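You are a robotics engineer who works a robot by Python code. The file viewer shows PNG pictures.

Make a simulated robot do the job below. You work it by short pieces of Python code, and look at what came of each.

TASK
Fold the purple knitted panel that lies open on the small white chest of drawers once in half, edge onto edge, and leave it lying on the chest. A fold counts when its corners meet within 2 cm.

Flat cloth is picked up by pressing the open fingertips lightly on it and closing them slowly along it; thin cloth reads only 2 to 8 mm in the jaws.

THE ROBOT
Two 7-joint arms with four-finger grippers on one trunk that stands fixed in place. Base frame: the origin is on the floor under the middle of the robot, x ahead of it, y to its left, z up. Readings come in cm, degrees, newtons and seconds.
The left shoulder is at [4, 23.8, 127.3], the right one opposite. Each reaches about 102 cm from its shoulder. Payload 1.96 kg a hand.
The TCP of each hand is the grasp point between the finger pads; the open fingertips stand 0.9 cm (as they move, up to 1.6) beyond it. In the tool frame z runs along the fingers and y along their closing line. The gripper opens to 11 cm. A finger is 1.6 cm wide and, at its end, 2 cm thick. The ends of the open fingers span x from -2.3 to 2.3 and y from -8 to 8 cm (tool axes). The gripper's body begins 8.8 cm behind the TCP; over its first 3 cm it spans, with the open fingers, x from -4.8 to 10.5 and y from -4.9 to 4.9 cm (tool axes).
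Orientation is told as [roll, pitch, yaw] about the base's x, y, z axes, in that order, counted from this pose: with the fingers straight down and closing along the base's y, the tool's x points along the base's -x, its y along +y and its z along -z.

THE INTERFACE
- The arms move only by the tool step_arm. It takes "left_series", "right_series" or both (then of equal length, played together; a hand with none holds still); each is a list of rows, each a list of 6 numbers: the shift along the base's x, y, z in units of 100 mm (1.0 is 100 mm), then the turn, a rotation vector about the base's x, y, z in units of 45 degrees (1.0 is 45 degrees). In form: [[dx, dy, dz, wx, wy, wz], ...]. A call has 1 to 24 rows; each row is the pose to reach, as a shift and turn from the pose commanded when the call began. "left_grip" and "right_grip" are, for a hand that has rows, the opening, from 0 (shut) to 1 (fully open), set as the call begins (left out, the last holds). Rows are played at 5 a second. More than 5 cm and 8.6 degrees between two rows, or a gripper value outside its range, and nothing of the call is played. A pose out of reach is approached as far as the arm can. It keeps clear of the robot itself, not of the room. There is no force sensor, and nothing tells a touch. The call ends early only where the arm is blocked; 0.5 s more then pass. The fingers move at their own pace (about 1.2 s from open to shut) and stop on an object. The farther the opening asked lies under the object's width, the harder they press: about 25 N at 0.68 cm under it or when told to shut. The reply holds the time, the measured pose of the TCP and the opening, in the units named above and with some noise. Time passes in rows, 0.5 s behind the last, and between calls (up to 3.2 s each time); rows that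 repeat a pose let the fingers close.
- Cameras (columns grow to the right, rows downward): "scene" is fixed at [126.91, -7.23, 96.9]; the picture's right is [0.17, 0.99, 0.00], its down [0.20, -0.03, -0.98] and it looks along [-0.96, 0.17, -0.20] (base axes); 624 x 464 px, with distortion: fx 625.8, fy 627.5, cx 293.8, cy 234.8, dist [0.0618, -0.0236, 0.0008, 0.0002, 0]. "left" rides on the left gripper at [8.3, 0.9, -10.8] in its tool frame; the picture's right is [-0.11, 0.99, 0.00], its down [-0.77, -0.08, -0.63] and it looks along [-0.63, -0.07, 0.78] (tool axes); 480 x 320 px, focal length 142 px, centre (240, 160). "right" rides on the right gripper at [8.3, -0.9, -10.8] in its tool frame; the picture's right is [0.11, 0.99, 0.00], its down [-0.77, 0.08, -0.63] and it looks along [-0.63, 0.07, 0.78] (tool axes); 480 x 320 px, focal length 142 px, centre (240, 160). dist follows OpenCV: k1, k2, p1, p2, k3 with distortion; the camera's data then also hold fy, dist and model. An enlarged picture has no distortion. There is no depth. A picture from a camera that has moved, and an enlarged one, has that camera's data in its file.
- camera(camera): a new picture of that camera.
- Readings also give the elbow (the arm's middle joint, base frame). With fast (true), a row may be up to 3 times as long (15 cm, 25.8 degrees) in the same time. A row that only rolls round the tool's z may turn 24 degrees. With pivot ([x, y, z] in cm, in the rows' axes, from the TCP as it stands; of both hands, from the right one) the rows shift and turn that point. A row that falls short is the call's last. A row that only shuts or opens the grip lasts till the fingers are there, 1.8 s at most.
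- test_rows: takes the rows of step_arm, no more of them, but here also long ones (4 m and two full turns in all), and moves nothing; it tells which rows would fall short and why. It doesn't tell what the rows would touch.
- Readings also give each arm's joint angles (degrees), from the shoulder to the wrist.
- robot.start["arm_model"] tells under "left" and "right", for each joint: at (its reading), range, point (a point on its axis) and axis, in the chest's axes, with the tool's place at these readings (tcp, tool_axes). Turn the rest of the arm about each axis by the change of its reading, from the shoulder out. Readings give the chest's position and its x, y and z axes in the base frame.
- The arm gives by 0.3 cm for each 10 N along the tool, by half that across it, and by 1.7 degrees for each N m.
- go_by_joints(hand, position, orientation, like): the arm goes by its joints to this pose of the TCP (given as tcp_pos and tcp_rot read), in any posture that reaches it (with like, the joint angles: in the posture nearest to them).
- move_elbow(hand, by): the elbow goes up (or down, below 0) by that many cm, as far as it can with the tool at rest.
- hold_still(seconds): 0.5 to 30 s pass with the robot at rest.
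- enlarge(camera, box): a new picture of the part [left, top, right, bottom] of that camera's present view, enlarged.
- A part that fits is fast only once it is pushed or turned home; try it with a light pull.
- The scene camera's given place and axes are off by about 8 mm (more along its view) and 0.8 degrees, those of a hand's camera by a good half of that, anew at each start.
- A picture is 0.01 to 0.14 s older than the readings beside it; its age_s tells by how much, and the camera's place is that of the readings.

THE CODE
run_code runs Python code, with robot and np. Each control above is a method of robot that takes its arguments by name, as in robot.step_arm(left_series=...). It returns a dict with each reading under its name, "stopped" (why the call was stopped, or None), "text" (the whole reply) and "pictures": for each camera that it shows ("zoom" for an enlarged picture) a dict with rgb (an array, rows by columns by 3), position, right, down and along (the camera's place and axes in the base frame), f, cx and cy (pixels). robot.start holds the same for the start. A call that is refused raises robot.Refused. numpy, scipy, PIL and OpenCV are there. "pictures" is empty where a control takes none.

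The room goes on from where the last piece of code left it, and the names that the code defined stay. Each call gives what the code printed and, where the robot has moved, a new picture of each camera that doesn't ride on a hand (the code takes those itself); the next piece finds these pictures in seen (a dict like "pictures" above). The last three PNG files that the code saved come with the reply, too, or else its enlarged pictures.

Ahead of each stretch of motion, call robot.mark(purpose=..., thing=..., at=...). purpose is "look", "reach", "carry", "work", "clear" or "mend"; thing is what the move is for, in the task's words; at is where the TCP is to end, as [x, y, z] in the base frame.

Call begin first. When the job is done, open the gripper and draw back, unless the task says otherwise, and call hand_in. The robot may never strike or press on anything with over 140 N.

Request:
begin()

```text
The code runs in /workdir/runs/start0.
time: 0.0
left_tcp_pos: [53.19, 38.61, 94.82]
left_tcp_rot: [-0.1, 0.0, 34.9]
left_gripper_width: 10.99
left_joint angles: [55.1, 58.0, -57.1, 107.9, 114.9, -120.5, 119.6]
left_elbow: [26.24, 59.96, 114.11]
right_tcp_pos: [70.25, -20.2, 85.25]
right_tcp_rot: [0.1, 0.0, 34.7]
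right_gripper_width: 11.03
right_joint angles: [53.0, 18.2, -43.9, 68.1, 89.8, -126.9, 40.7]
right_elbow: [39.28, -35.55, 103.57]
chest position: [0.01, -0.07, 127.25]
chest axes: [[1.0, 0.0, 0.0], [0.0, 1.0, 0.0], [0.0, 0.0, 1.0]]
at 0 s; pictures: scene
```

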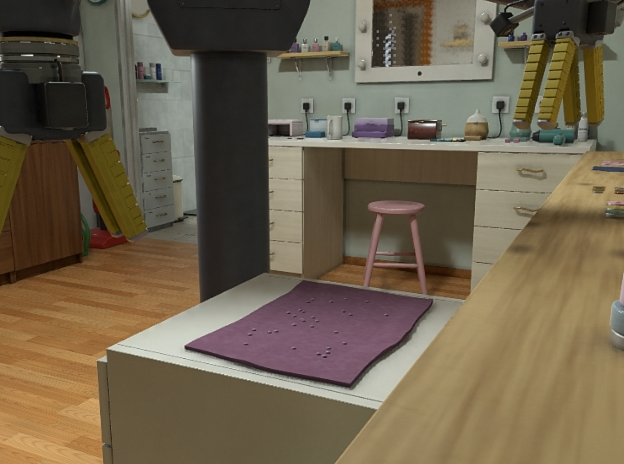

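```python
from PIL import Image
import json
print({k:(v if k not in('pictures','arm_model','text') else '...') for k,v in robot.start.items()})
print(robot.start['arm_model'])
sc=robot.start['pictures']['scene']
print({k:v for k,v in sc.items() if k!='rgb'})
pics={}
for c in ['left','right']:
    r=robot.camera(camera=c)
    p=r['pictures'][c]; pics[c]=p
    print({k:v for k,v in p.items() if k!='rgb'})
    Image.fromarray(p['rgb']).resize((960,640),Image.LANCZOS).save(c+'.png')
r=robot.enlarge(camera='scene',box=[160,250,480,420])
z=r['pictures']['zoom']; print({k:v for k,v in z.items() if k!='rgb'}, z['rgb'].shape)
Image.fromarray(z['rgb']).save('zoom.png')
```

```text
{'stopped': None, 'text': '...', 'time': 0.0, 'left_tcp_pos': [53.19, 38.61, 94.82], 'left_tcp_rot': [-0.1, 0.0, 34.9], 'left_gripper_width': 10.99, 'left_joint angles': [55.1, 58.0, -57.1, 107.9, 114.9, -120.5, 119.6], 'left_elbow': [26.24, 59.96, 114.11], 'right_tcp_pos': [70.25, -20.2, 85.25], 'right_tcp_rot': [0.1, 0.0, 34.7], 'right_gripper_width': 11.03, 'right_joint angles': [53.0, 18.2, -43.9, 68.1, 89.8, -126.9, 40.7], 'right_elbow': [39.28, -35.55, 103.57], 'chest position': [0.01, -0.07, 127.25], 'chest axes': [[1.0, 0.0, 0.0], [0.0, 1.0, 0.0], [0.0, 0.0, 1.0]], 'pictures': '...', 'arm_model': '...'}
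{'left': {'at': [55.08, 57.96, -57.05, 107.91, 114.94, -120.47, 119.59], 'range': [[-66.0, 170.0], [-23.0, 147.0], [-147.0, 147.0], [2.0, 144.0], [-164.0, 164.0], [-164.0, 164.0], [-172.0, 172.0]], 'point': [[4.0, 16.11, 0.0], [4.0, 23.83, 0.0], [9.78, 35.08, -4.03], [26.21, 59.87, -13.31], [36.37, 54.56, -12.79], [53.13, 38.58, -9.75], [53.13, 38.58, -15.25]], 'axis': [[0.0, -1.0, 0.0], [0.5724, 0.0, 0.82], [-0.435, -0.8477, 0.3037], [-0.1023, -0.2885, -0.952], [-0.7175, 0.6843, -0.1303], [-0.8625, -0.0782, 0.5], [-0.0002, 0.0001, 1.0]], 'slides': [False, False, False, False, False, False, False], 'tcp': [53.14, 38.58, -32.54], 'tool_axes': [[-0.8214, -0.5703, -0.0001], [-0.5703, 0.8214, -0.0002], [0.0002, -0.0001, -1.0]]}, 'right': {'at': [53.04, 18.18, -43.95, 68.06, 89.76, -126.89, 40.66], 'range': [[-66.0, 170.0], [-23.0, 147.0], [-147.0, 147.0], [2.0, 144.0], [-164.0, 164.0], [-164.0, 164.0], [-172.0, 172.0]], 'point': [[4.0, -16.11, 0.0], [4.0, -23.83, 0.0], [14.08, -27.97, -7.58], [39.6, -35.45, -23.81], [50.48, -31.79, -23.92], [70.23, -20.22, -19.26], [70.23, -20.22, -24.76]], 'axis': [[0.0, -1.0, 0.0], [-0.6012, 0.0, -0.7991], [0.7592, -0.3119, -0.5712], [0.2378, -0.6841, 0.6896], [0.8457, 0.495, 0.1995], [0.8376, -0.2188, -0.5006], [-0.0005, -0.0001, -1.0]], 'slides': [False, False, False, False, False, False, False], 'tcp': [70.22, -20.22, -42.04], 'tool_axes': [[-0.8221, -0.5693, 0.0004], [-0.5693, 0.8221, 0.0002], [-0.0005, -0.0001, -1.0]]}}
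{'position': array([126.91,  -7.23,  96.9 ]), 'right': array([0.1719, 0.9851, 0.    ]), 'down': array([ 0.1984, -0.0346, -0.9795]), 'along': array([-0.9649,  0.1684, -0.2014]), 'f': 625.8, 'cx': 293.8, 'cy': 234.8, 'fy': 627.5, 'dist': array([ 0.0618, -0.0236,  0.0008,  0.0002,  0.    ]), 'model': 'radial', 'age_s': 0.052}
{'position': array([ 45.95,  34.5 , 105.55]), 'right': array([-0.4795,  0.8776, -0.0028]), 'down': array([0.6815, 0.3744, 0.6289]), 'along': array([ 0.553 ,  0.2997, -0.7775]), 'f': 141.5, 'cx': 240.0, 'cy': 160.0, 'age_s': 0.031}
{'position': array([ 63.94, -25.69,  96.09]), 'right': array([-6.539e-01,  7.566e-01, -1.000e-04]), 'down': array([0.5875, 0.5079, 0.6299]), 'along': array([ 0.4767,  0.4118, -0.7767]), 'f': 141.5, 'cx': 240.0, 'cy': 160.0, 'age_s': 0.038}
{'position': array([126.91,  -7.23,  96.9 ]), 'right': array([0.1719, 0.9851, 0.    ]), 'down': array([ 0.1984, -0.0346, -0.9795]), 'along': array([-0.9649,  0.1684, -0.2014]), 'f': 1225.3, 'cx': 261.2, 'cy': 34.7, 'age_s': 0.052} (458, 624, 3)
at 0 s; pictures: left.png, right.png, zoom.png
```

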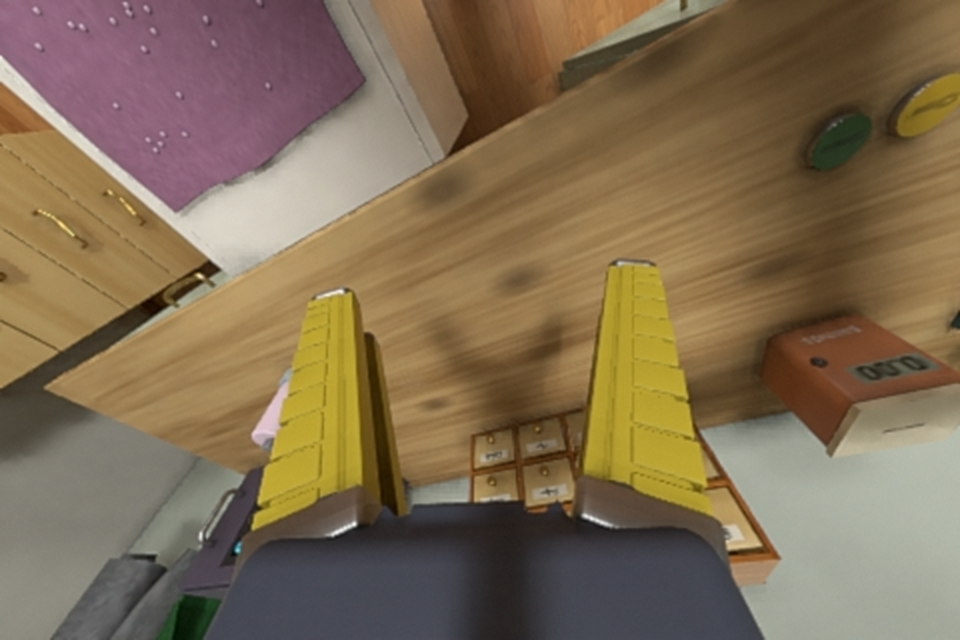

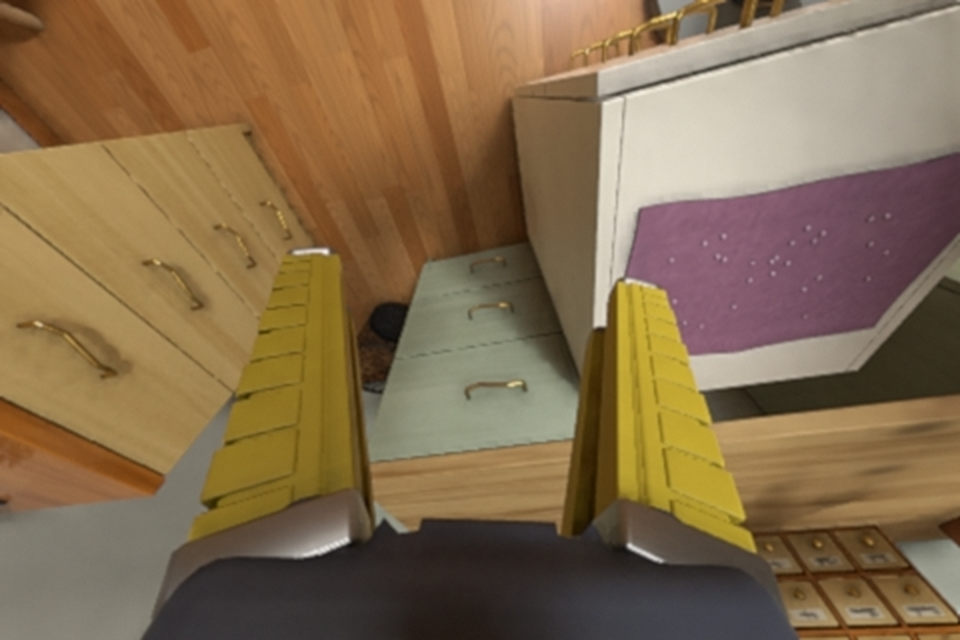

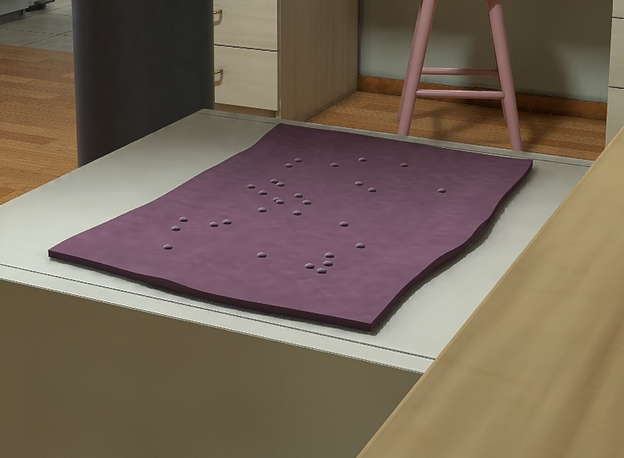

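```python
Z={}
for nm,c,box in [('zl','left',[0,0,240,160]),('zr','right',[280,40,480,210]),('zs','scene',[170,265,450,400])]:
    r=robot.enlarge(camera=c,box=box)
    z=r['pictures']['zoom']; Z[nm]=z
    print(nm,{k:v for k,v in z.items() if k!='rgb'}, z['rgb'].shape)
    im=Image.fromarray(z['rgb']); im.resize((im.width*2,im.height*2),Image.BICUBIC).save(nm+'.png')
```

```text
zl {'position': array([ 45.95,  34.5 , 105.55]), 'right': array([-0.4795,  0.8776, -0.0028]), 'down': array([0.6815, 0.3744, 0.6289]), 'along': array([ 0.553 ,  0.2997, -0.7775]), 'f': 283.0, 'cx': 480.0, 'cy': 320.0, 'age_s': 0.031} (320, 480, 3)
zr {'position': array([ 63.94, -25.69,  96.09]), 'right': array([-6.539e-01,  7.566e-01, -1.000e-04]), 'down': array([0.5875, 0.5079, 0.6299]), 'along': array([ 0.4767,  0.4118, -0.7767]), 'f': 266.3, 'cx': 28.2, 'cy': 225.9, 'age_s': 0.038} (320, 480, 3)
zs {'position': array([126.91,  -7.23,  96.9 ]), 'right': array([0.1719, 0.9851, 0.    ]), 'down': array([ 0.1984, -0.0346, -0.9795]), 'along': array([-0.9649,  0.1684, -0.2014]), 'f': 1399.4, 'cx': 276.0, 'cy': 12.3, 'age_s': 0.052} (458, 624, 3)
at 0 s; pictures: zl.png, zr.png, zs.png
```

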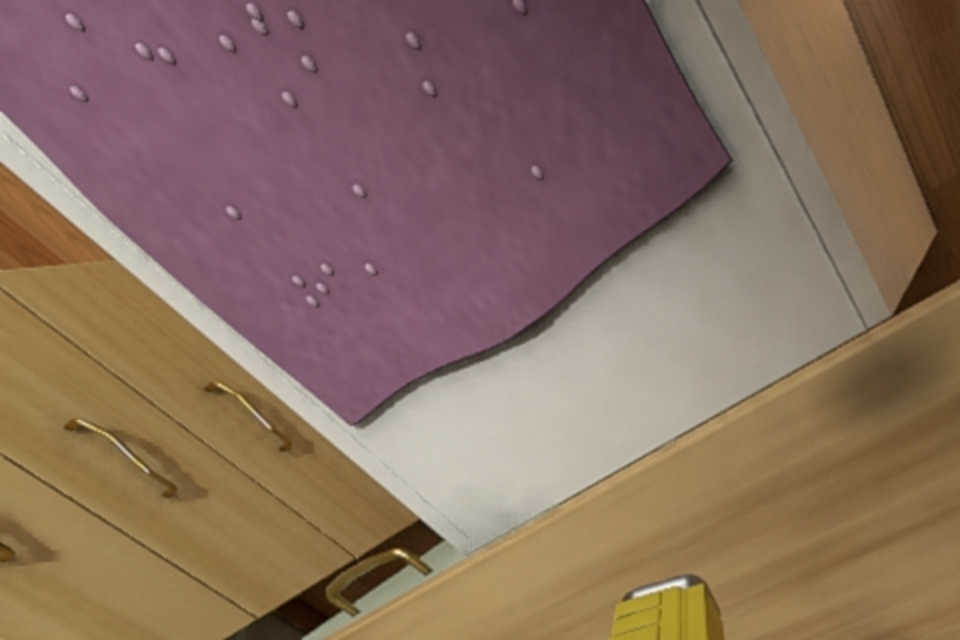

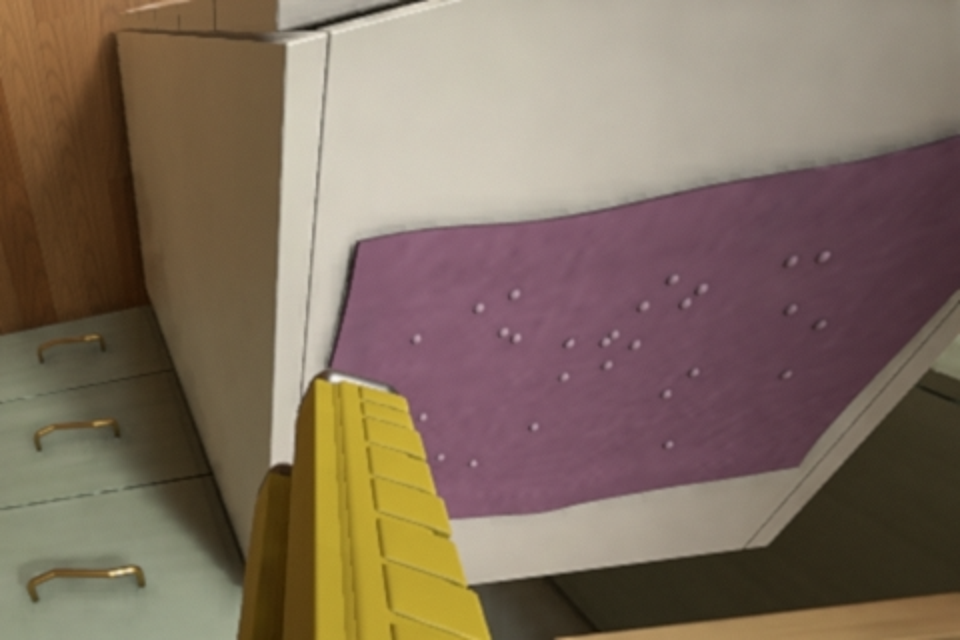

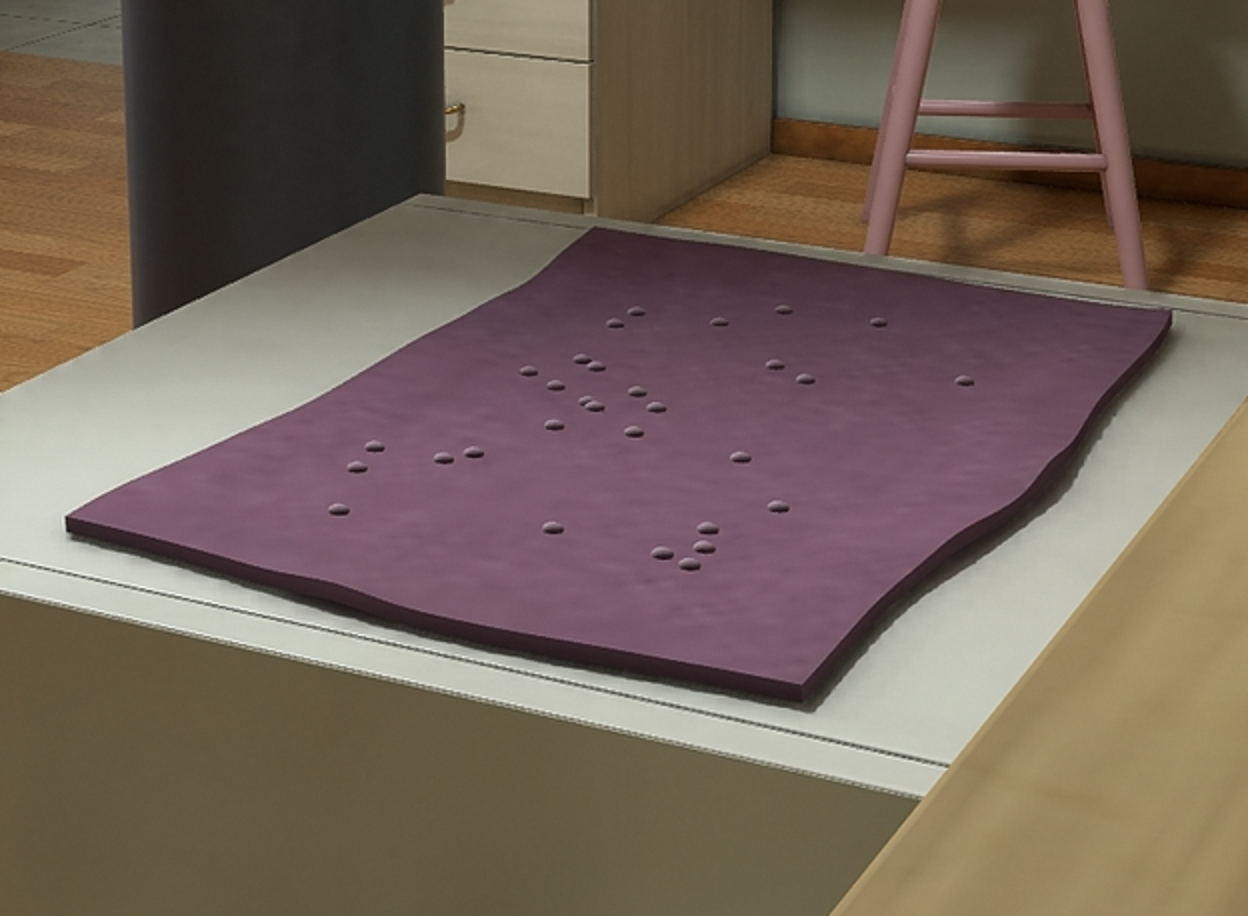

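```python
def ray(p,u,v,s=1):
    u=(u+0.5)/s-0.5 if s!=1 else u; v=(v+0.5)/s-0.5 if s!=1 else v
    d=np.array(p['along'])+np.array(p['right'])*(u-p['cx'])/p['f']+np.array(p['down'])*(v-p['cy'])/p.get('fy',p['f'])
    return np.array(p['position'],float),d/np.linalg.norm(d)
def tri(rs):
    A=np.zeros((3,3));b=np.zeros(3)
    for o,d in rs:
        M=np.eye(3)-np.outer(d,d);A+=M;b+=M@o
    x=np.linalg.solve(A,b)
    return x,[float(np.linalg.norm(np.cross(x-o,d))) for o,d in rs]
def onz(r,z):
    o,d=r; return o+d*(z-o[2])/d[2]
def proj(p,X):
    d=np.array(X)-p['position']; zz=d@p['along']
    return np.array([p['cx']+p['f']*(d@p['right'])/zz,p['cy']+p.get('fy',p['f'])*(d@p['down'])/zz])
obs={
'A':{'zs':(66,517),'zr':(358,241)},
'B':{'zs':(803,685),'zl':(353,424)},
'C':{'zs':(1171,311),'zl':(731,158),'zr':(800,467)},
'b1':{'zs':(964,380),'zl':(537,172),'zr':(669,445)},
'b2':{'zs':(740,457),'zl':(359,190),'zr':(534,427)},
'b3':{'zs':(778,506),'zl':(371,268),'zr':(474,464)},
'b4':{'zs':(552,527),'zl':(233,212),'zr':(423,417)},
'b5':{'zs':(338,509),'zl':(78,93),'zr':(417,339)},
'b6':{'zs':(805,379),'zl':(429,88),'zr':(667,394)},
'b7':{'zs':(774,364),'zl':(413,39),'zr':(694,373)},
'b8':{'zs':(633,431),'zl':(289,98),'zr':(565,377)},
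'b9':{'zs':(878,322),'zl':(519,5),'zr':(786,375)},
'b10':{'zs':(356,466),'zl':(74,20),'zr':(479,308)},
}
np.set_printoptions(precision=2,suppress=True)
for k,o in obs.items():
    x,e=tri([ray(Z[c],*uv,s=2) for c,uv in o.items()])
    print(k,x,np.array(e), end=' ')
    if 'zl' in o and 'zr' in o:
        x,e=tri([ray(Z[c],*o[c],s=2) for c in('zl','zr')]); print('LR',x,np.array(e),end='')
    print()
```

```text
A [60.52 -8.64 70.46] [0.97 0.97] 
B [73.29  7.68 71.13] [0.17 0.17] 
C [50.07 24.72 70.93] [0.63 0.29 0.68] LR [50.09 24.38 70.48] [0.32 0.32]
b1 [54.93 16.67 70.79] [0.63 0.34 0.75] LR [55.02 16.29 70.33] [0.39 0.39]
b2 [59.78  9.06 70.72] [0.64 0.36 0.79] LR [59.93  8.67 70.24] [0.42 0.42]
b3 [63.34  9.24 70.73] [0.6  0.3  0.72] LR [63.5   8.93 70.25] [0.36 0.36]
b4 [63.78  3.4  70.69] [0.69 0.4  0.84] LR [63.98  3.01 70.15] [0.44 0.44]
b5 [61.66 -1.73 70.67] [0.76 0.49 0.95] LR [61.86 -2.24 70.14] [0.53 0.53]
b6 [54.   12.25 70.75] [0.68 0.41 0.83] LR [54.09 11.78 70.29] [0.45 0.45]
b7 [52.6  11.7  70.76] [0.68 0.39 0.82] LR [52.7  11.23 70.28] [0.42 0.42]
b8 [57.37  6.65 70.72] [0.68 0.43 0.85] LR [57.5   6.19 70.25] [0.47 0.47]
b9 [49.35 15.69 70.79] [0.71 0.4  0.83] LR [49.4  15.2  70.31] [0.42 0.42]
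b10 [58.75 -1.02 70.67] [0.79 0.49 0.96] LR [58.93 -1.57 70.14] [0.52 0.52]
at 0 s; pictures: none, as the robot has not moved
```

```python
for nm,c,box in [('gl','scene',[470,0,624,160]),('gr','scene',[0,20,180,260]),('zs2','scene',[80,255,480,464])]:
    r=robot.enlarge(camera=c,box=box)
    z=r['pictures']['zoom']; Z[nm]=z
    print(nm,{k:v for k,v in z.items() if k in('f','cx','cy')}, z['rgb'].shape)
    im=Image.fromarray(z['rgb']); im.resize((im.width*2,im.height*2),Image.BICUBIC).save(nm+'.png')
```

```text
gl {'f': 1815.8, 'cx': -329.0, 'cy': 671.7} (458, 624, 3)
gr {'f': 1207.1, 'cx': 633.4, 'cy': 410.0} (458, 624, 3)
zs2 {'f': 982.3, 'cx': 333.2, 'cy': 79.6} (458, 624, 3)
at 0 s; pictures: gl.png, gr.png, zs2.png
```

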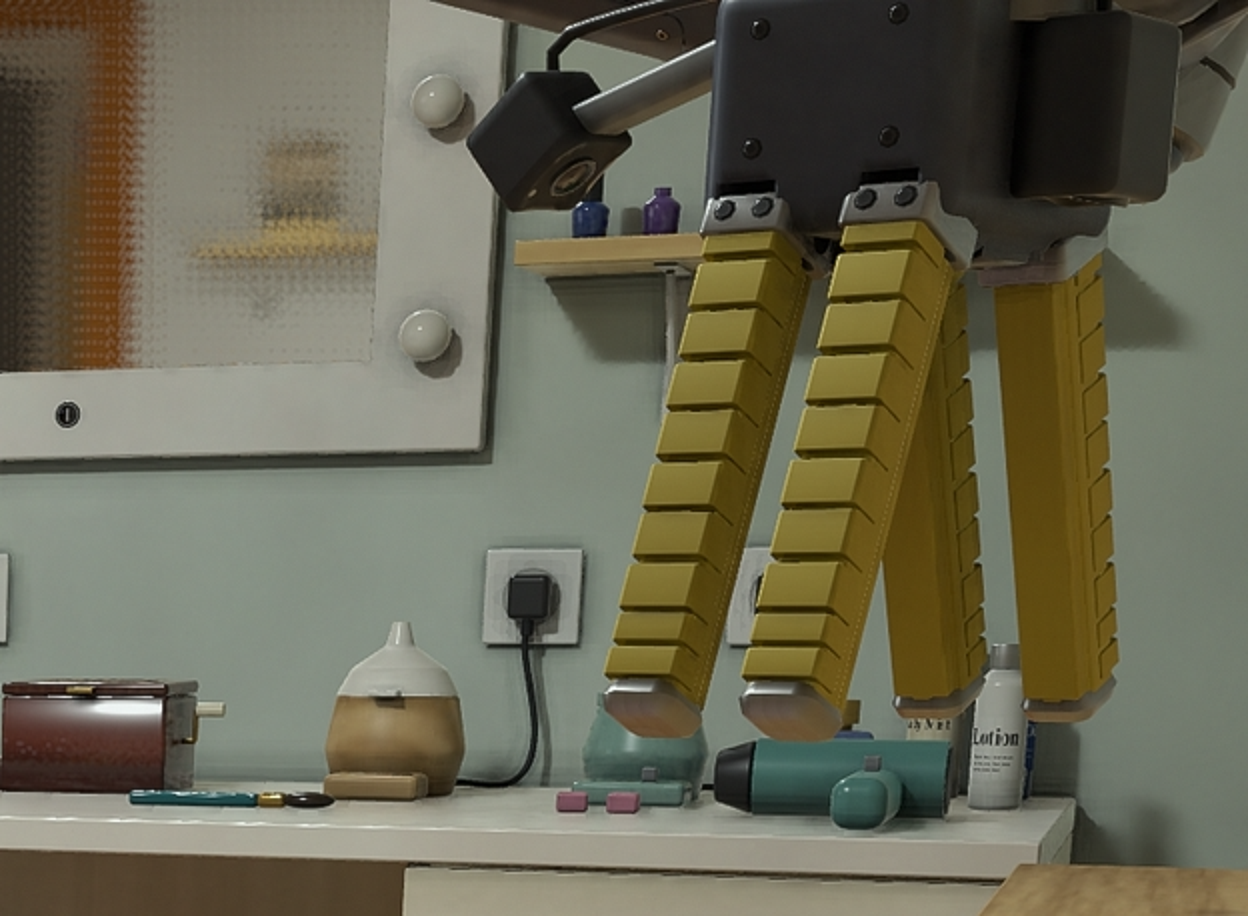

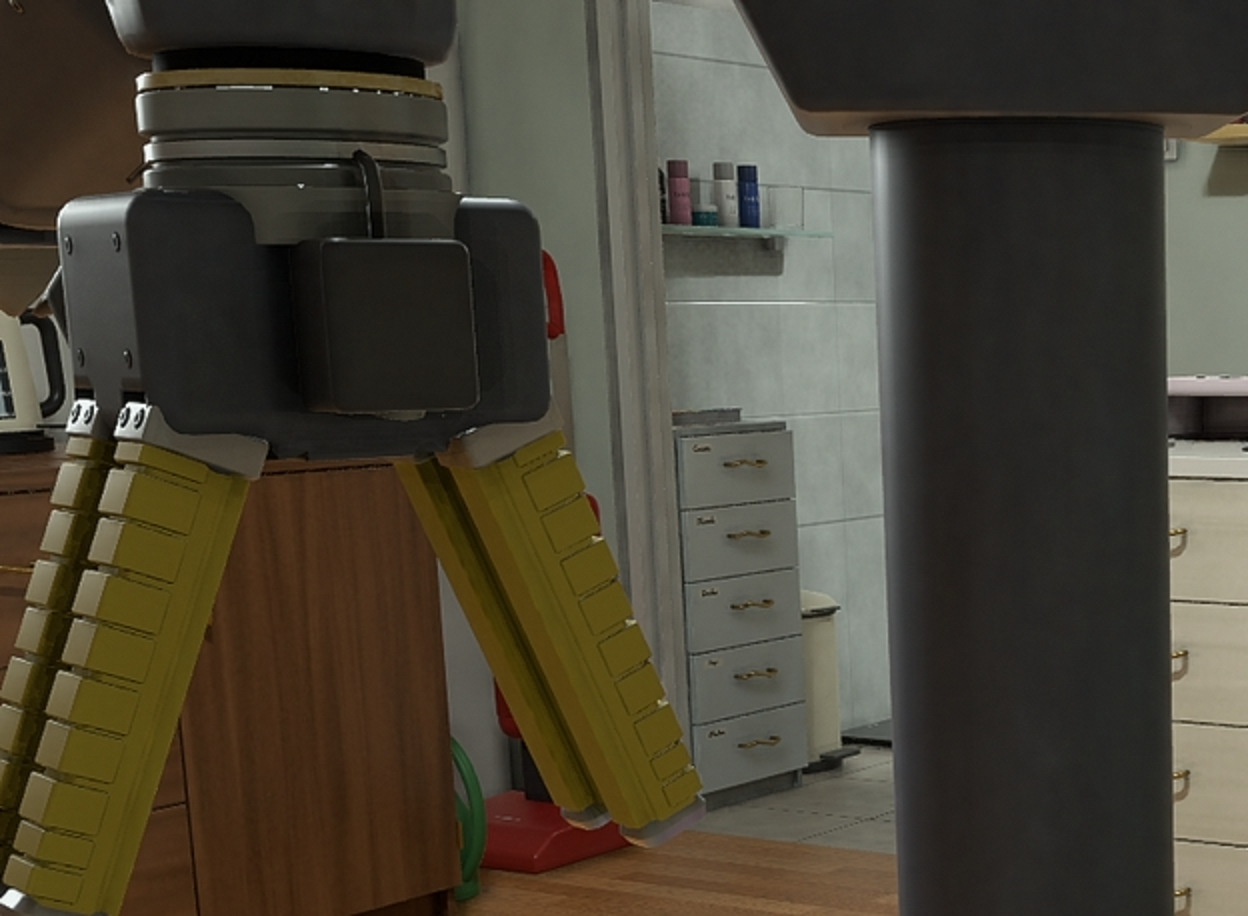

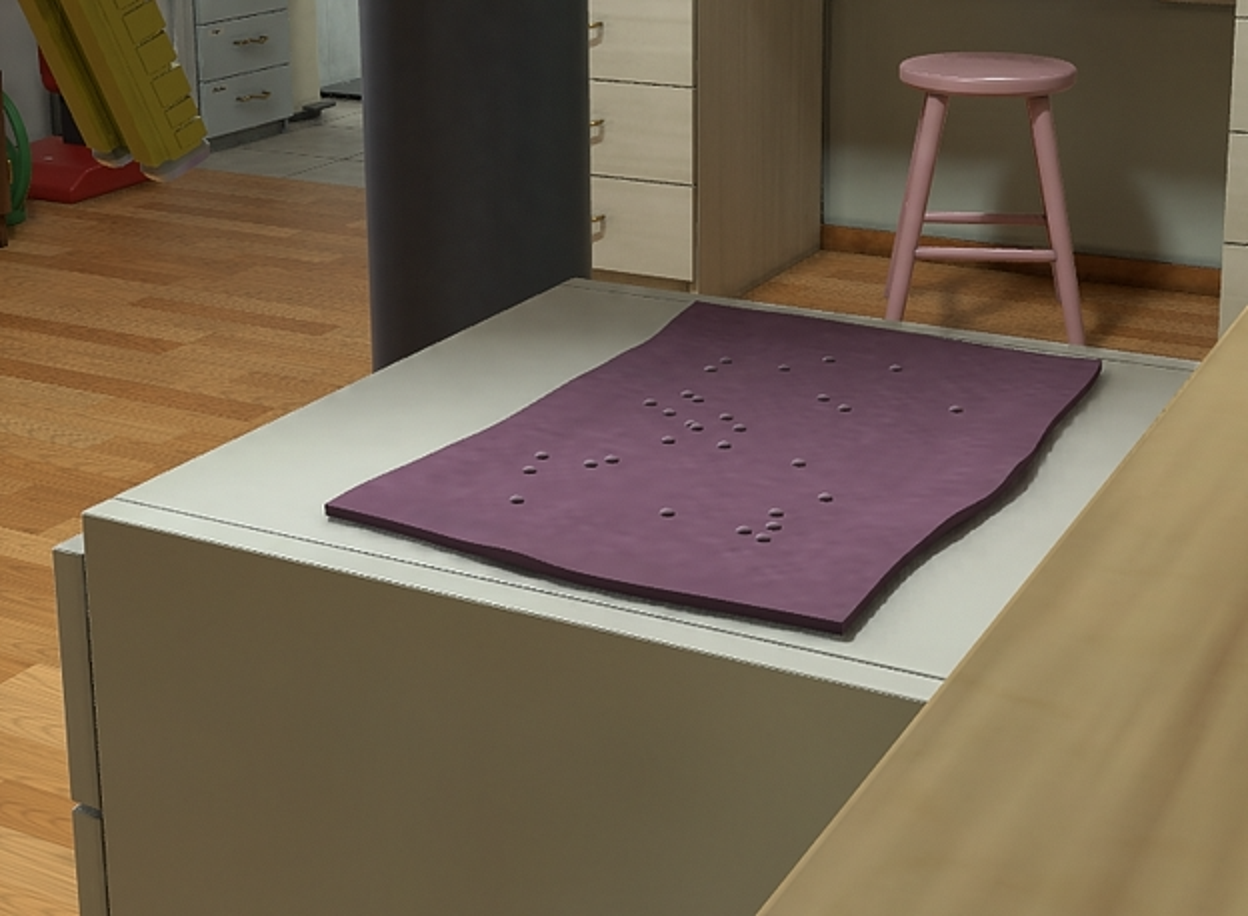

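```python
from scipy.spatial.transform import Rotation as Ro
from scipy.optimize import least_squares
R0=np.diag([-1.,1,-1])
def Rtool(rpy): return Ro.from_euler('xyz',rpy,degrees=True).as_matrix()@R0
st=robot.start
TL=(np.array([53.16,38.56,94.77]),Rtool([0,0,34.8])); TR=(np.array([70.24,-20.24,85.23]),Rtool([0,0,34.7]))
for nm,T,u in [('gl',TL,None),('gr',TR,None)]:
    for x in(-1.5,1.5):
        for y in (-6.9,6.9):
            print(nm,x,y,proj(Z[nm],T[0]+T[1]@np.array([x,y,0.5]))*2+0.5)
print(proj(Z['gl'],pics['left']['position'])*2+.5, proj(Z['gr'],[0,0,100])*2+.5)
for nm,c,box in [('fl','left',[140,110,360,200]),('fr','right',[125,105,345,195])]:
    r=robot.enlarge(camera=c,box=box)
    z=r['pictures']['zoom']; Z[nm]=z
    im=Image.fromarray(z['rgb']); im.resize((im.width*2,im.height*2),Image.BICUBIC).save(nm+'.png')
    T=TL if c=='left' else TR
    for x in(0.7,2.3):
        for y in (-8,-6,6,8):
            print(nm,x,y,proj(z,T[0]+T[1]@np.array([x,y,0.9 if abs(y)==6 else 0.2]))*2+0.5)
```

```text
gl -1.5 -6.9 [752.66 729.71]
gl -1.5 6.9 [1019.96  714.56]
gl 1.5 -6.9 [612.51 726.05]
gl 1.5 6.9 [888.89 711.68]
gr -1.5 -6.9 [-30.32 934.36]
gr -1.5 6.9 [584.23 835.6 ]
gr 1.5 -6.9 [-76.58 909.44]
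gr 1.5 6.9 [524.04 817.98]
[526.47 212.71] [979.01 262.01]
fl 0.7 -8 [ 85.3  326.22]
fl 0.7 -6 [181.44 300.57]
fl 0.7 6 [714.07 253.02]
fl 0.7 8 [825.15 261.66]
fl 2.3 -8 [ 49.72 265.57]
fl 2.3 -6 [154.2  239.83]
fl 2.3 6 [727.86 184.38]
fl 2.3 8 [849.2  189.76]
fr 0.7 -8 [124.31 282.36]
fr 0.7 -6 [233.92 273.93]
fr 0.7 6 [762.48 321.92]
fr 0.7 8 [858.21 347.58]
fr 2.3 -8 [101.27 211.14]
fr 2.3 -6 [220.89 205.88]
fr 2.3 6 [789.93 261.59]
fr 2.3 8 [893.95 287.33]
at 0 s; pictures: fl.png, fr.png
```

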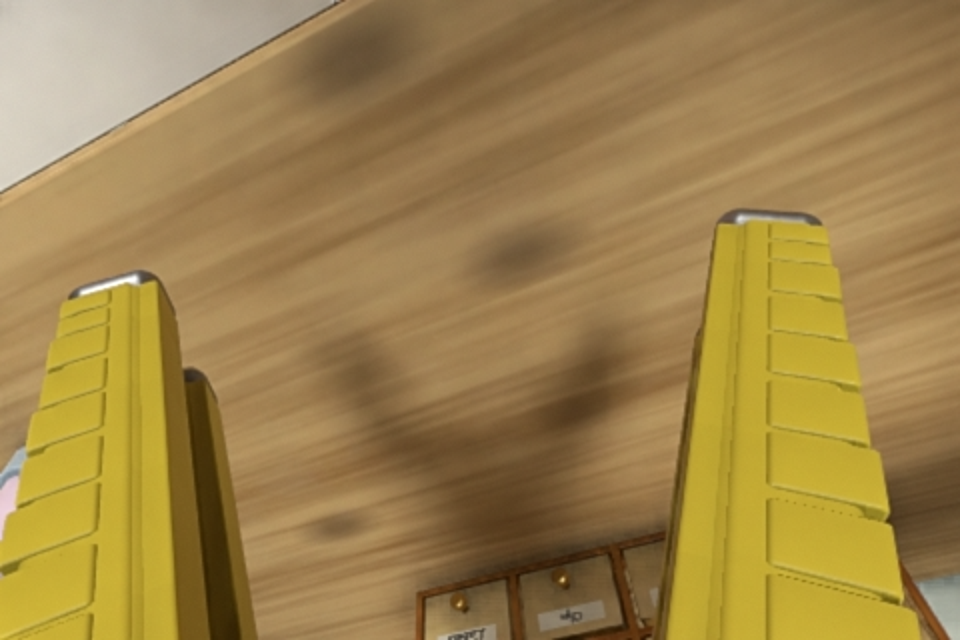

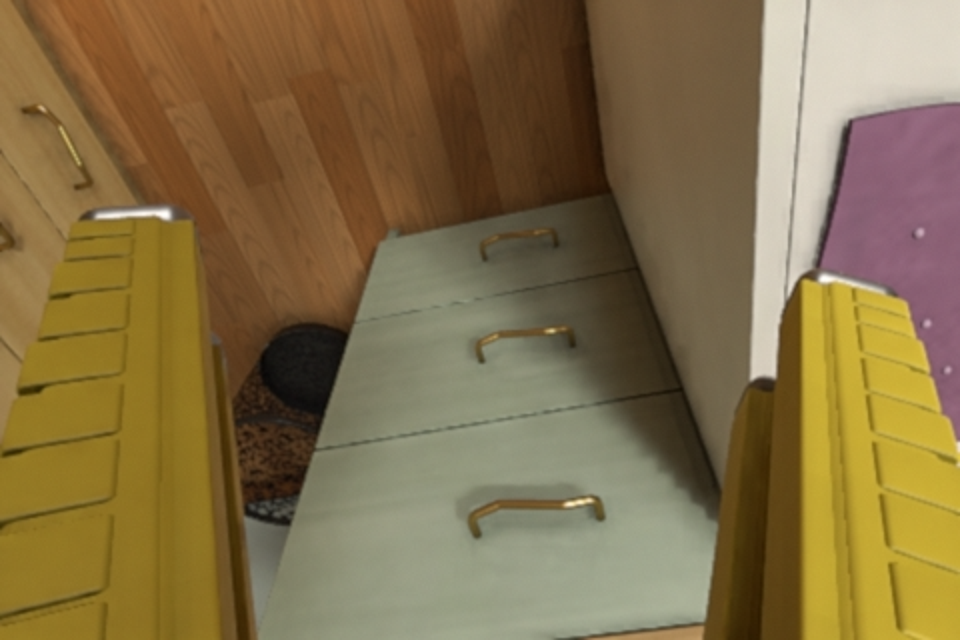

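```python
obs['D']={'zs':(596,227)}
obs['b11']={'zs':(443,457),'zl':(143,50),'zr':(505,332)}
obs['b12']={'zs':(473,452),'zl':(166,55),'zr':(517,338)}
obs['b13']={'zs':(554,424),'zl':(227,42),'zr':(570,343)}
obs['b14']={'zs':(656,407),'zl':(308,62),'zr':(608,366)}
obs['b15']={'zs':(636,391),'zl':(295,18),'zr':(636,344)}
obs['b16']={'zs':(636,311),'zr':(824,257)}
obs['b17']={'zs':(615,323),'zr':(792,261)}
obs['b18']={'zs':(783,309),'zr':(821,325)}
obs['b19']={'zs':(689,564),'zl':(311,301)}
obs['K1']={'zs2':(83,514),'zr':(287,42)}
obs['K1b']={'zs2':(113,498),'zr':(329,33)}
camof={'zs':'s','zs2':'s','gl':'s','gr':'s','zl':'l','fl':'l','zr':'r','fr':'r'}
def adj(p,par):
    q=dict(p); Rm=Ro.from_rotvec(np.radians(par[3:])).as_matrix()
    q['position']=p['position']+par[:3]
    for k in('right','down','along'): q[k]=Rm@p[k]
    return q
names=[k for k in obs if len(obs[k])>1]
X0=np.array([tri([ray(Z[c],*uv,s=2) for c,uv in obs[k].items()])[0] for k in names])
tips=[('gl',TL,-1,-1,(792,719)),('gl',TL,1,-1,(655,717)),('gl',TL,-1,1,(1070,712)),('gl',TL,1,1,(940,708)),('gr',TR,-1,1,(665,826)),('gr',TR,1,1,(587,812))]
caps=[('fl',TL,-1,(112,283)),('fl',TL,1,(770,216)),('fr',TR,-1,(137,212)),('fr',TR,1,(853,283))]
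def res(v):
    P={'s':v[:6],'l':v[6:12],'r':v[12:18]}; t=v[18:21]; cp=v[21:24]; X=v[25:].reshape(-1,3); zc=v[24]
    C={k:adj(Z[k],P[camof[k]]) for k in camof}
    r=[]
    for k,x in zip(names,X):
        for c,uv in obs[k].items(): r+=list((proj(C[c],x)*2+.5-uv)/1.5)
        if k[0]=='b': r.append((x[2]-zc)/0.1)
    for c,T,sx,sy,uv in tips: r+=list((proj(C[c],T[0]+T[1]@(t*[sx,sy,1]))*2+.5-uv)/5)
    for c,T,sy,uv in caps: r+=list((proj(C[c],T[0]+T[1]@(cp*[1,sy,1]))*2+.5-uv)/4)
    r+=list((t-[1.5,6.9,0.45])/[.1,.3,.15]); r+=list((cp-[2.2,6.9,0.3])/[.15,.3,.25])
    r+=list(P['s']/[.8,.6,.6,.6,.6,.6])+list(P['l']/[.3,.3,.3,.35,.35,.35])+list(P['r']/[.3,.3,.3,.35,.35,.35])
    return np.array(r)
v0=np.r_[np.zeros(18),1.5,6.9,.45,2.2,6.9,.3,70.5,X0.ravel()]
s=least_squares(res,v0); v=s.x
print(s.cost,len(s.fun)); print(v[:18].reshape(3,6),v[18:25])
cov=np.linalg.inv(s.jac.T@s.jac); print('sd z',cov[24,24]**.5, np.sqrt(np.diag(cov))[25:28])
XX=dict(zip(names,v[25:].reshape(-1,3)))
for k in XX: print(k,XX[k])
PAR={'s':v[:6],'l':v[6:12],'r':v[12:18]}
C={k:adj(Z[k],PAR[camof[k]]) for k in camof}
print('D',onz(ray(C['zs'],596,227,2),XX['A'][2]))
zt=XX['K1'][2]
for c,uv in[('zs2',(577,278)),('zs2',(925,703)),('zs2',(1200,362)),('zr',(765,545)),('zr',(470,583)),('zl',(468,552)),('zl',(0,160)),('zl',(893,315)),('zl',(735,0))]: print(c,uv,onz(ray(C[c],*uv,2),zt))
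# desk edge: intersect planes
def plane(c,a,b):
    o,d1=ray(C[c],*a,2);_,d2=ray(C[c],*b,2);n=np.cross(d1,d2);return o,n/np.linalg.norm(n)
o,n=plane('zl',(330,640),(960,280))
for uv in[(757,915),(1000,620),(1247,308)]:
    oo,d=ray(C['zs2'],*uv,2); print('desk',oo+d*((o-oo)@n)/(d@n))
```

```text
20.574287849676157 191
[[ 1.59 -0.48  0.39 -0.21 -0.31  0.88]
 [-0.55 -0.12  0.42 -0.2   0.2  -0.53]
 [ 0.23  0.21 -0.2   0.19  0.28  0.33]] [ 1.53  7.03  0.58  2.2   7.01  0.15 70.55]
sd z 0.1394086109186514 [0.12 0.08 0.15]
A [60.81 -9.5  70.51]
B [73.22  6.53 70.5 ]
C [49.68 24.1  70.66]
b1 [54.62 15.94 70.57]
b2 [59.52  8.23 70.54]
b3 [63.07  8.41 70.55]
b4 [63.52  2.52 70.54]
b5 [61.41 -2.66 70.54]
b6 [53.69 11.46 70.55]
b7 [52.28 10.89 70.55]
b8 [57.09  5.79 70.54]
b9 [48.98 14.94 70.56]
b10 [58.49 -1.94 70.54]
b11 [58.21  0.42 70.55]
b12 [57.94  1.26 70.54]
b13 [56.18  3.73 70.54]
b14 [55.28  6.77 70.55]
b15 [53.9   6.47 70.54]
b16 [46.61  7.84 70.54]
b17 [47.63  6.99 70.53]
b18 [47.26 12.38 70.57]
b19 [66.38  5.4  70.56]
K1 [ 58.66 -18.24  69.9 ]
K1b [ 57.47 -17.3   69.99]
D [37.02  8.25 70.51]
zs2 (577, 278) [29.52  3.16 69.9 ]
zs2 (925, 703) [77.55  7.92 69.9 ]
zs2 (1200, 362) [48.4  29.31 69.9 ]
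zr (765, 545) [52.28 33.78 69.9 ]
zr (470, 583) [68.54 21.8  69.9 ]
zl (468, 552) [80.7  12.37 69.9 ]
zl (0, 160) [66.69 -7.65 69.9 ]
zl (893, 315) [52.18 33.55 69.9 ]
zl (735, 0) [44.51 22.77 69.9 ]
desk [99.52 -1.64 78.09]
desk [88.81  6.18 77.85]
desk [65.76 22.93 77.74]
at 0 s; pictures: none, as the robot has not moved
```

```python
for nm,c,box in [('e1','scene',[178,320,282,397]),('e2','scene',[270,320,374,397]),('e3','scene',[340,285,444,390])]:
    r=robot.enlarge(camera=c,box=box)
    z=r['pictures']['zoom']; Z[nm]=z
    im=Image.fromarray(z['rgb']); im.resize((im.width*2,im.height*2),Image.BICUBIC).save(nm+'.png')
```

```text
at 0 s; pictures: e1.png, e2.png, e3.png
```

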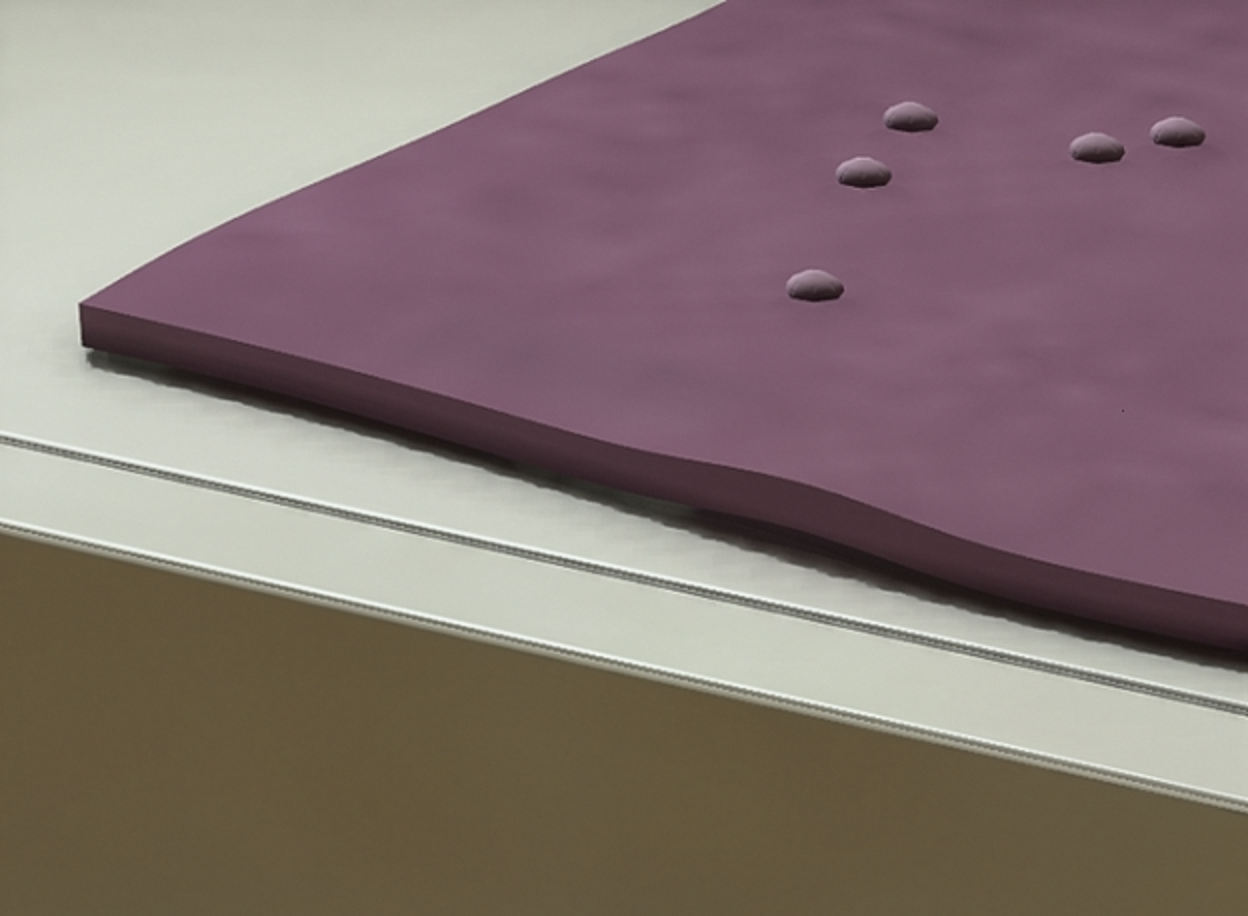

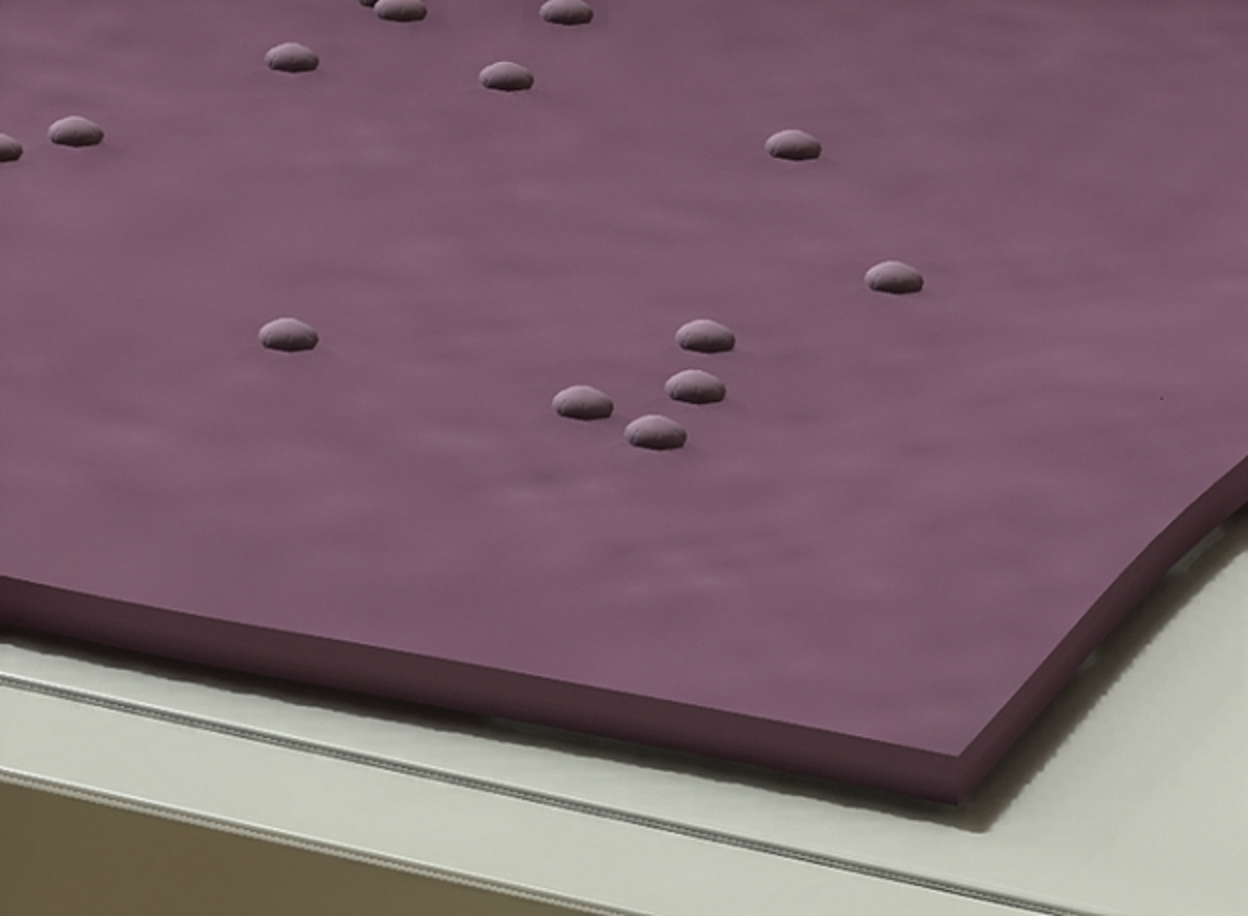

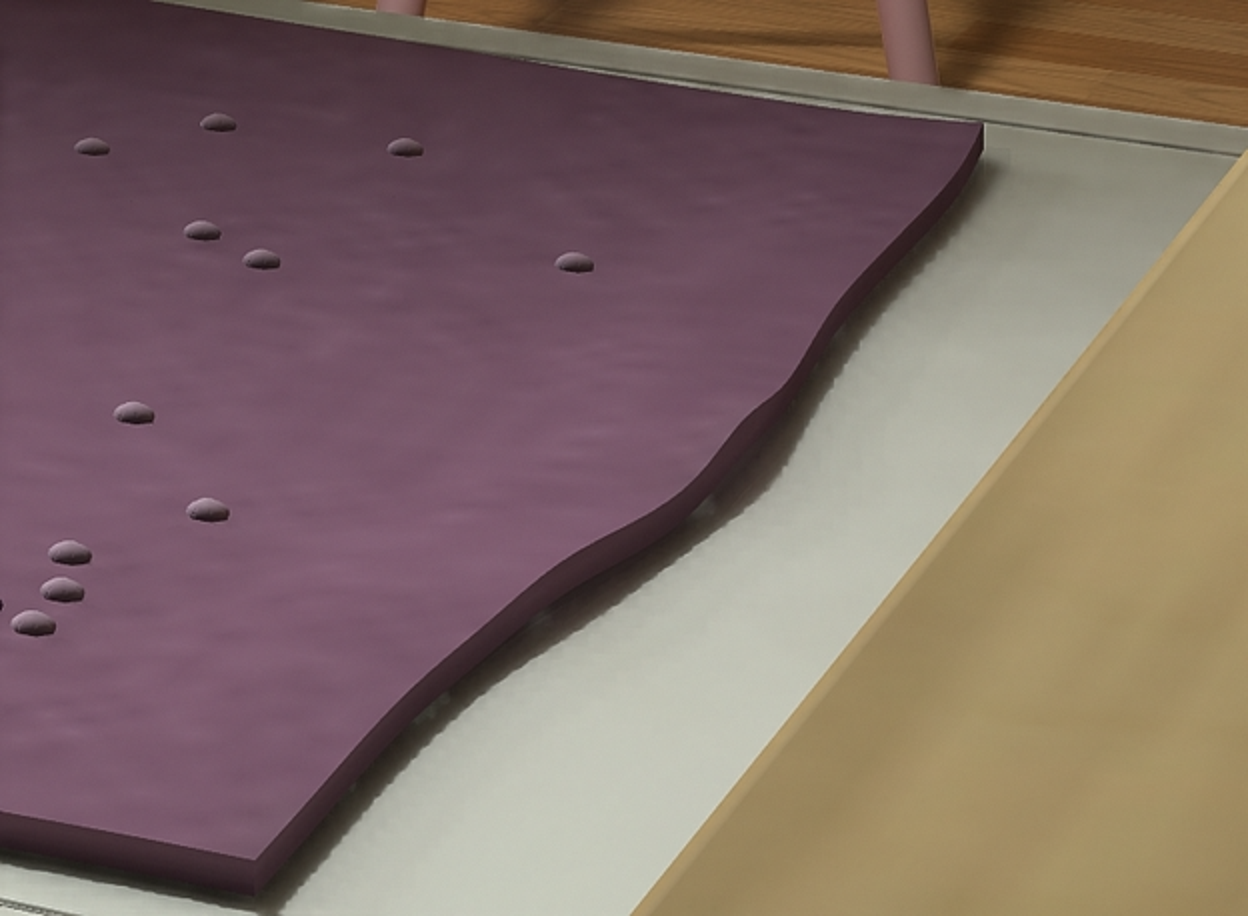

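```python
import cv2
ang=np.radians(143.3); U=np.array([np.cos(ang),np.sin(ang),0]); V=np.array([np.sin(ang),-np.cos(ang),0]); EZ=np.array([0,0,1.])
def W(u,v,z): return u*U+v*V+z*EZ
def uvz(p): return np.array([p@U,p@V,p[2]])
for k in 'ABC': print(k,uvz(XX[k]))
def top(p,z,s=20,ur=(-62,-18),vr=(18,60)):
    uu,vv=np.meshgrid(np.arange(ur[1],ur[0],-1/s),np.arange(vr[1],vr[0],-1/s))
    P=uu[...,None]*U+vv[...,None]*V+z*EZ-p['position']
    d=P@p['along']; d[d<=0.1]=1e-6
    mx=p['cx']+p['f']*(P@p['right'])/d; my=p['cy']+p.get('fy',p['f'])*(P@p['down'])/d
    im=cv2.remap(p['rgb'],mx.astype('f4'),my.astype('f4'),cv2.INTER_CUBIC).copy()
    for u in range(-60,-18,5):
        x=int((ur[1]-u)*s); cv2.line(im,(x,0),(x,12),(255,0,0),1); cv2.putText(im,str(u),(x-14,26),0,.45,(255,0,0),1)
    for v_ in range(20,60,5):
        y=int((vr[1]-v_)*s); cv2.line(im,(0,y),(12,y),(255,0,0),1); cv2.putText(im,str(v_),(14,y+4),0,.45,(255,0,0),1)
    return im
Image.fromarray(np.hstack([top(C['zs2'],70.5,15),top(adj(pics['right'],PAR['r']),70.5,15)])).save('top.png')
YAW=53.3
def RT(tilt=0,yaw=YAW):  # tilt>0: wrist leans to +U
    return Ro.from_rotvec(np.cross(EZ,U)*np.radians(tilt))*Ro.from_euler('z',yaw,degrees=True)
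cmd={'left':(np.array([53.17,38.58,94.8]),Ro.from_euler('z',34.8,degrees=True)),'right':(np.array([70.24,-20.22,85.23]),Ro.from_euler('z',34.7,degrees=True))}
def rows(h,poses):
    p0,r0=cmd[h]
    return [list(map(float,np.r_[(p-p0)/10,np.degrees((r*r0.inv()).as_rotvec())/45])) for p,r in poses]
for sep in(16,17,18):
    vc=39.1
    path=[(-39.8,80,0),(-39.8,71.6,0),(-44,82,0),(-47,88,0),(-43,83,15),(-36,77,30),(-30,73.5,42),(-25,82,42)]
    t=robot.test_rows(left_series=rows('left',[(W(u,vc+sep/2,z),RT(a)) for u,z,a in path]),right_series=rows('right',[(W(u,vc-sep/2,z),RT(a)) for u,z,a in path]))
    print(sep,t['text'])
```

```text
A [-54.43  28.72  70.51]
B [-54.8  49.   70.5]
C [-25.43  49.01  70.66]
16 every row is in reach
17 every row is in reach
18 every row is in reach
at 0 s; pictures: scene, top.png
```

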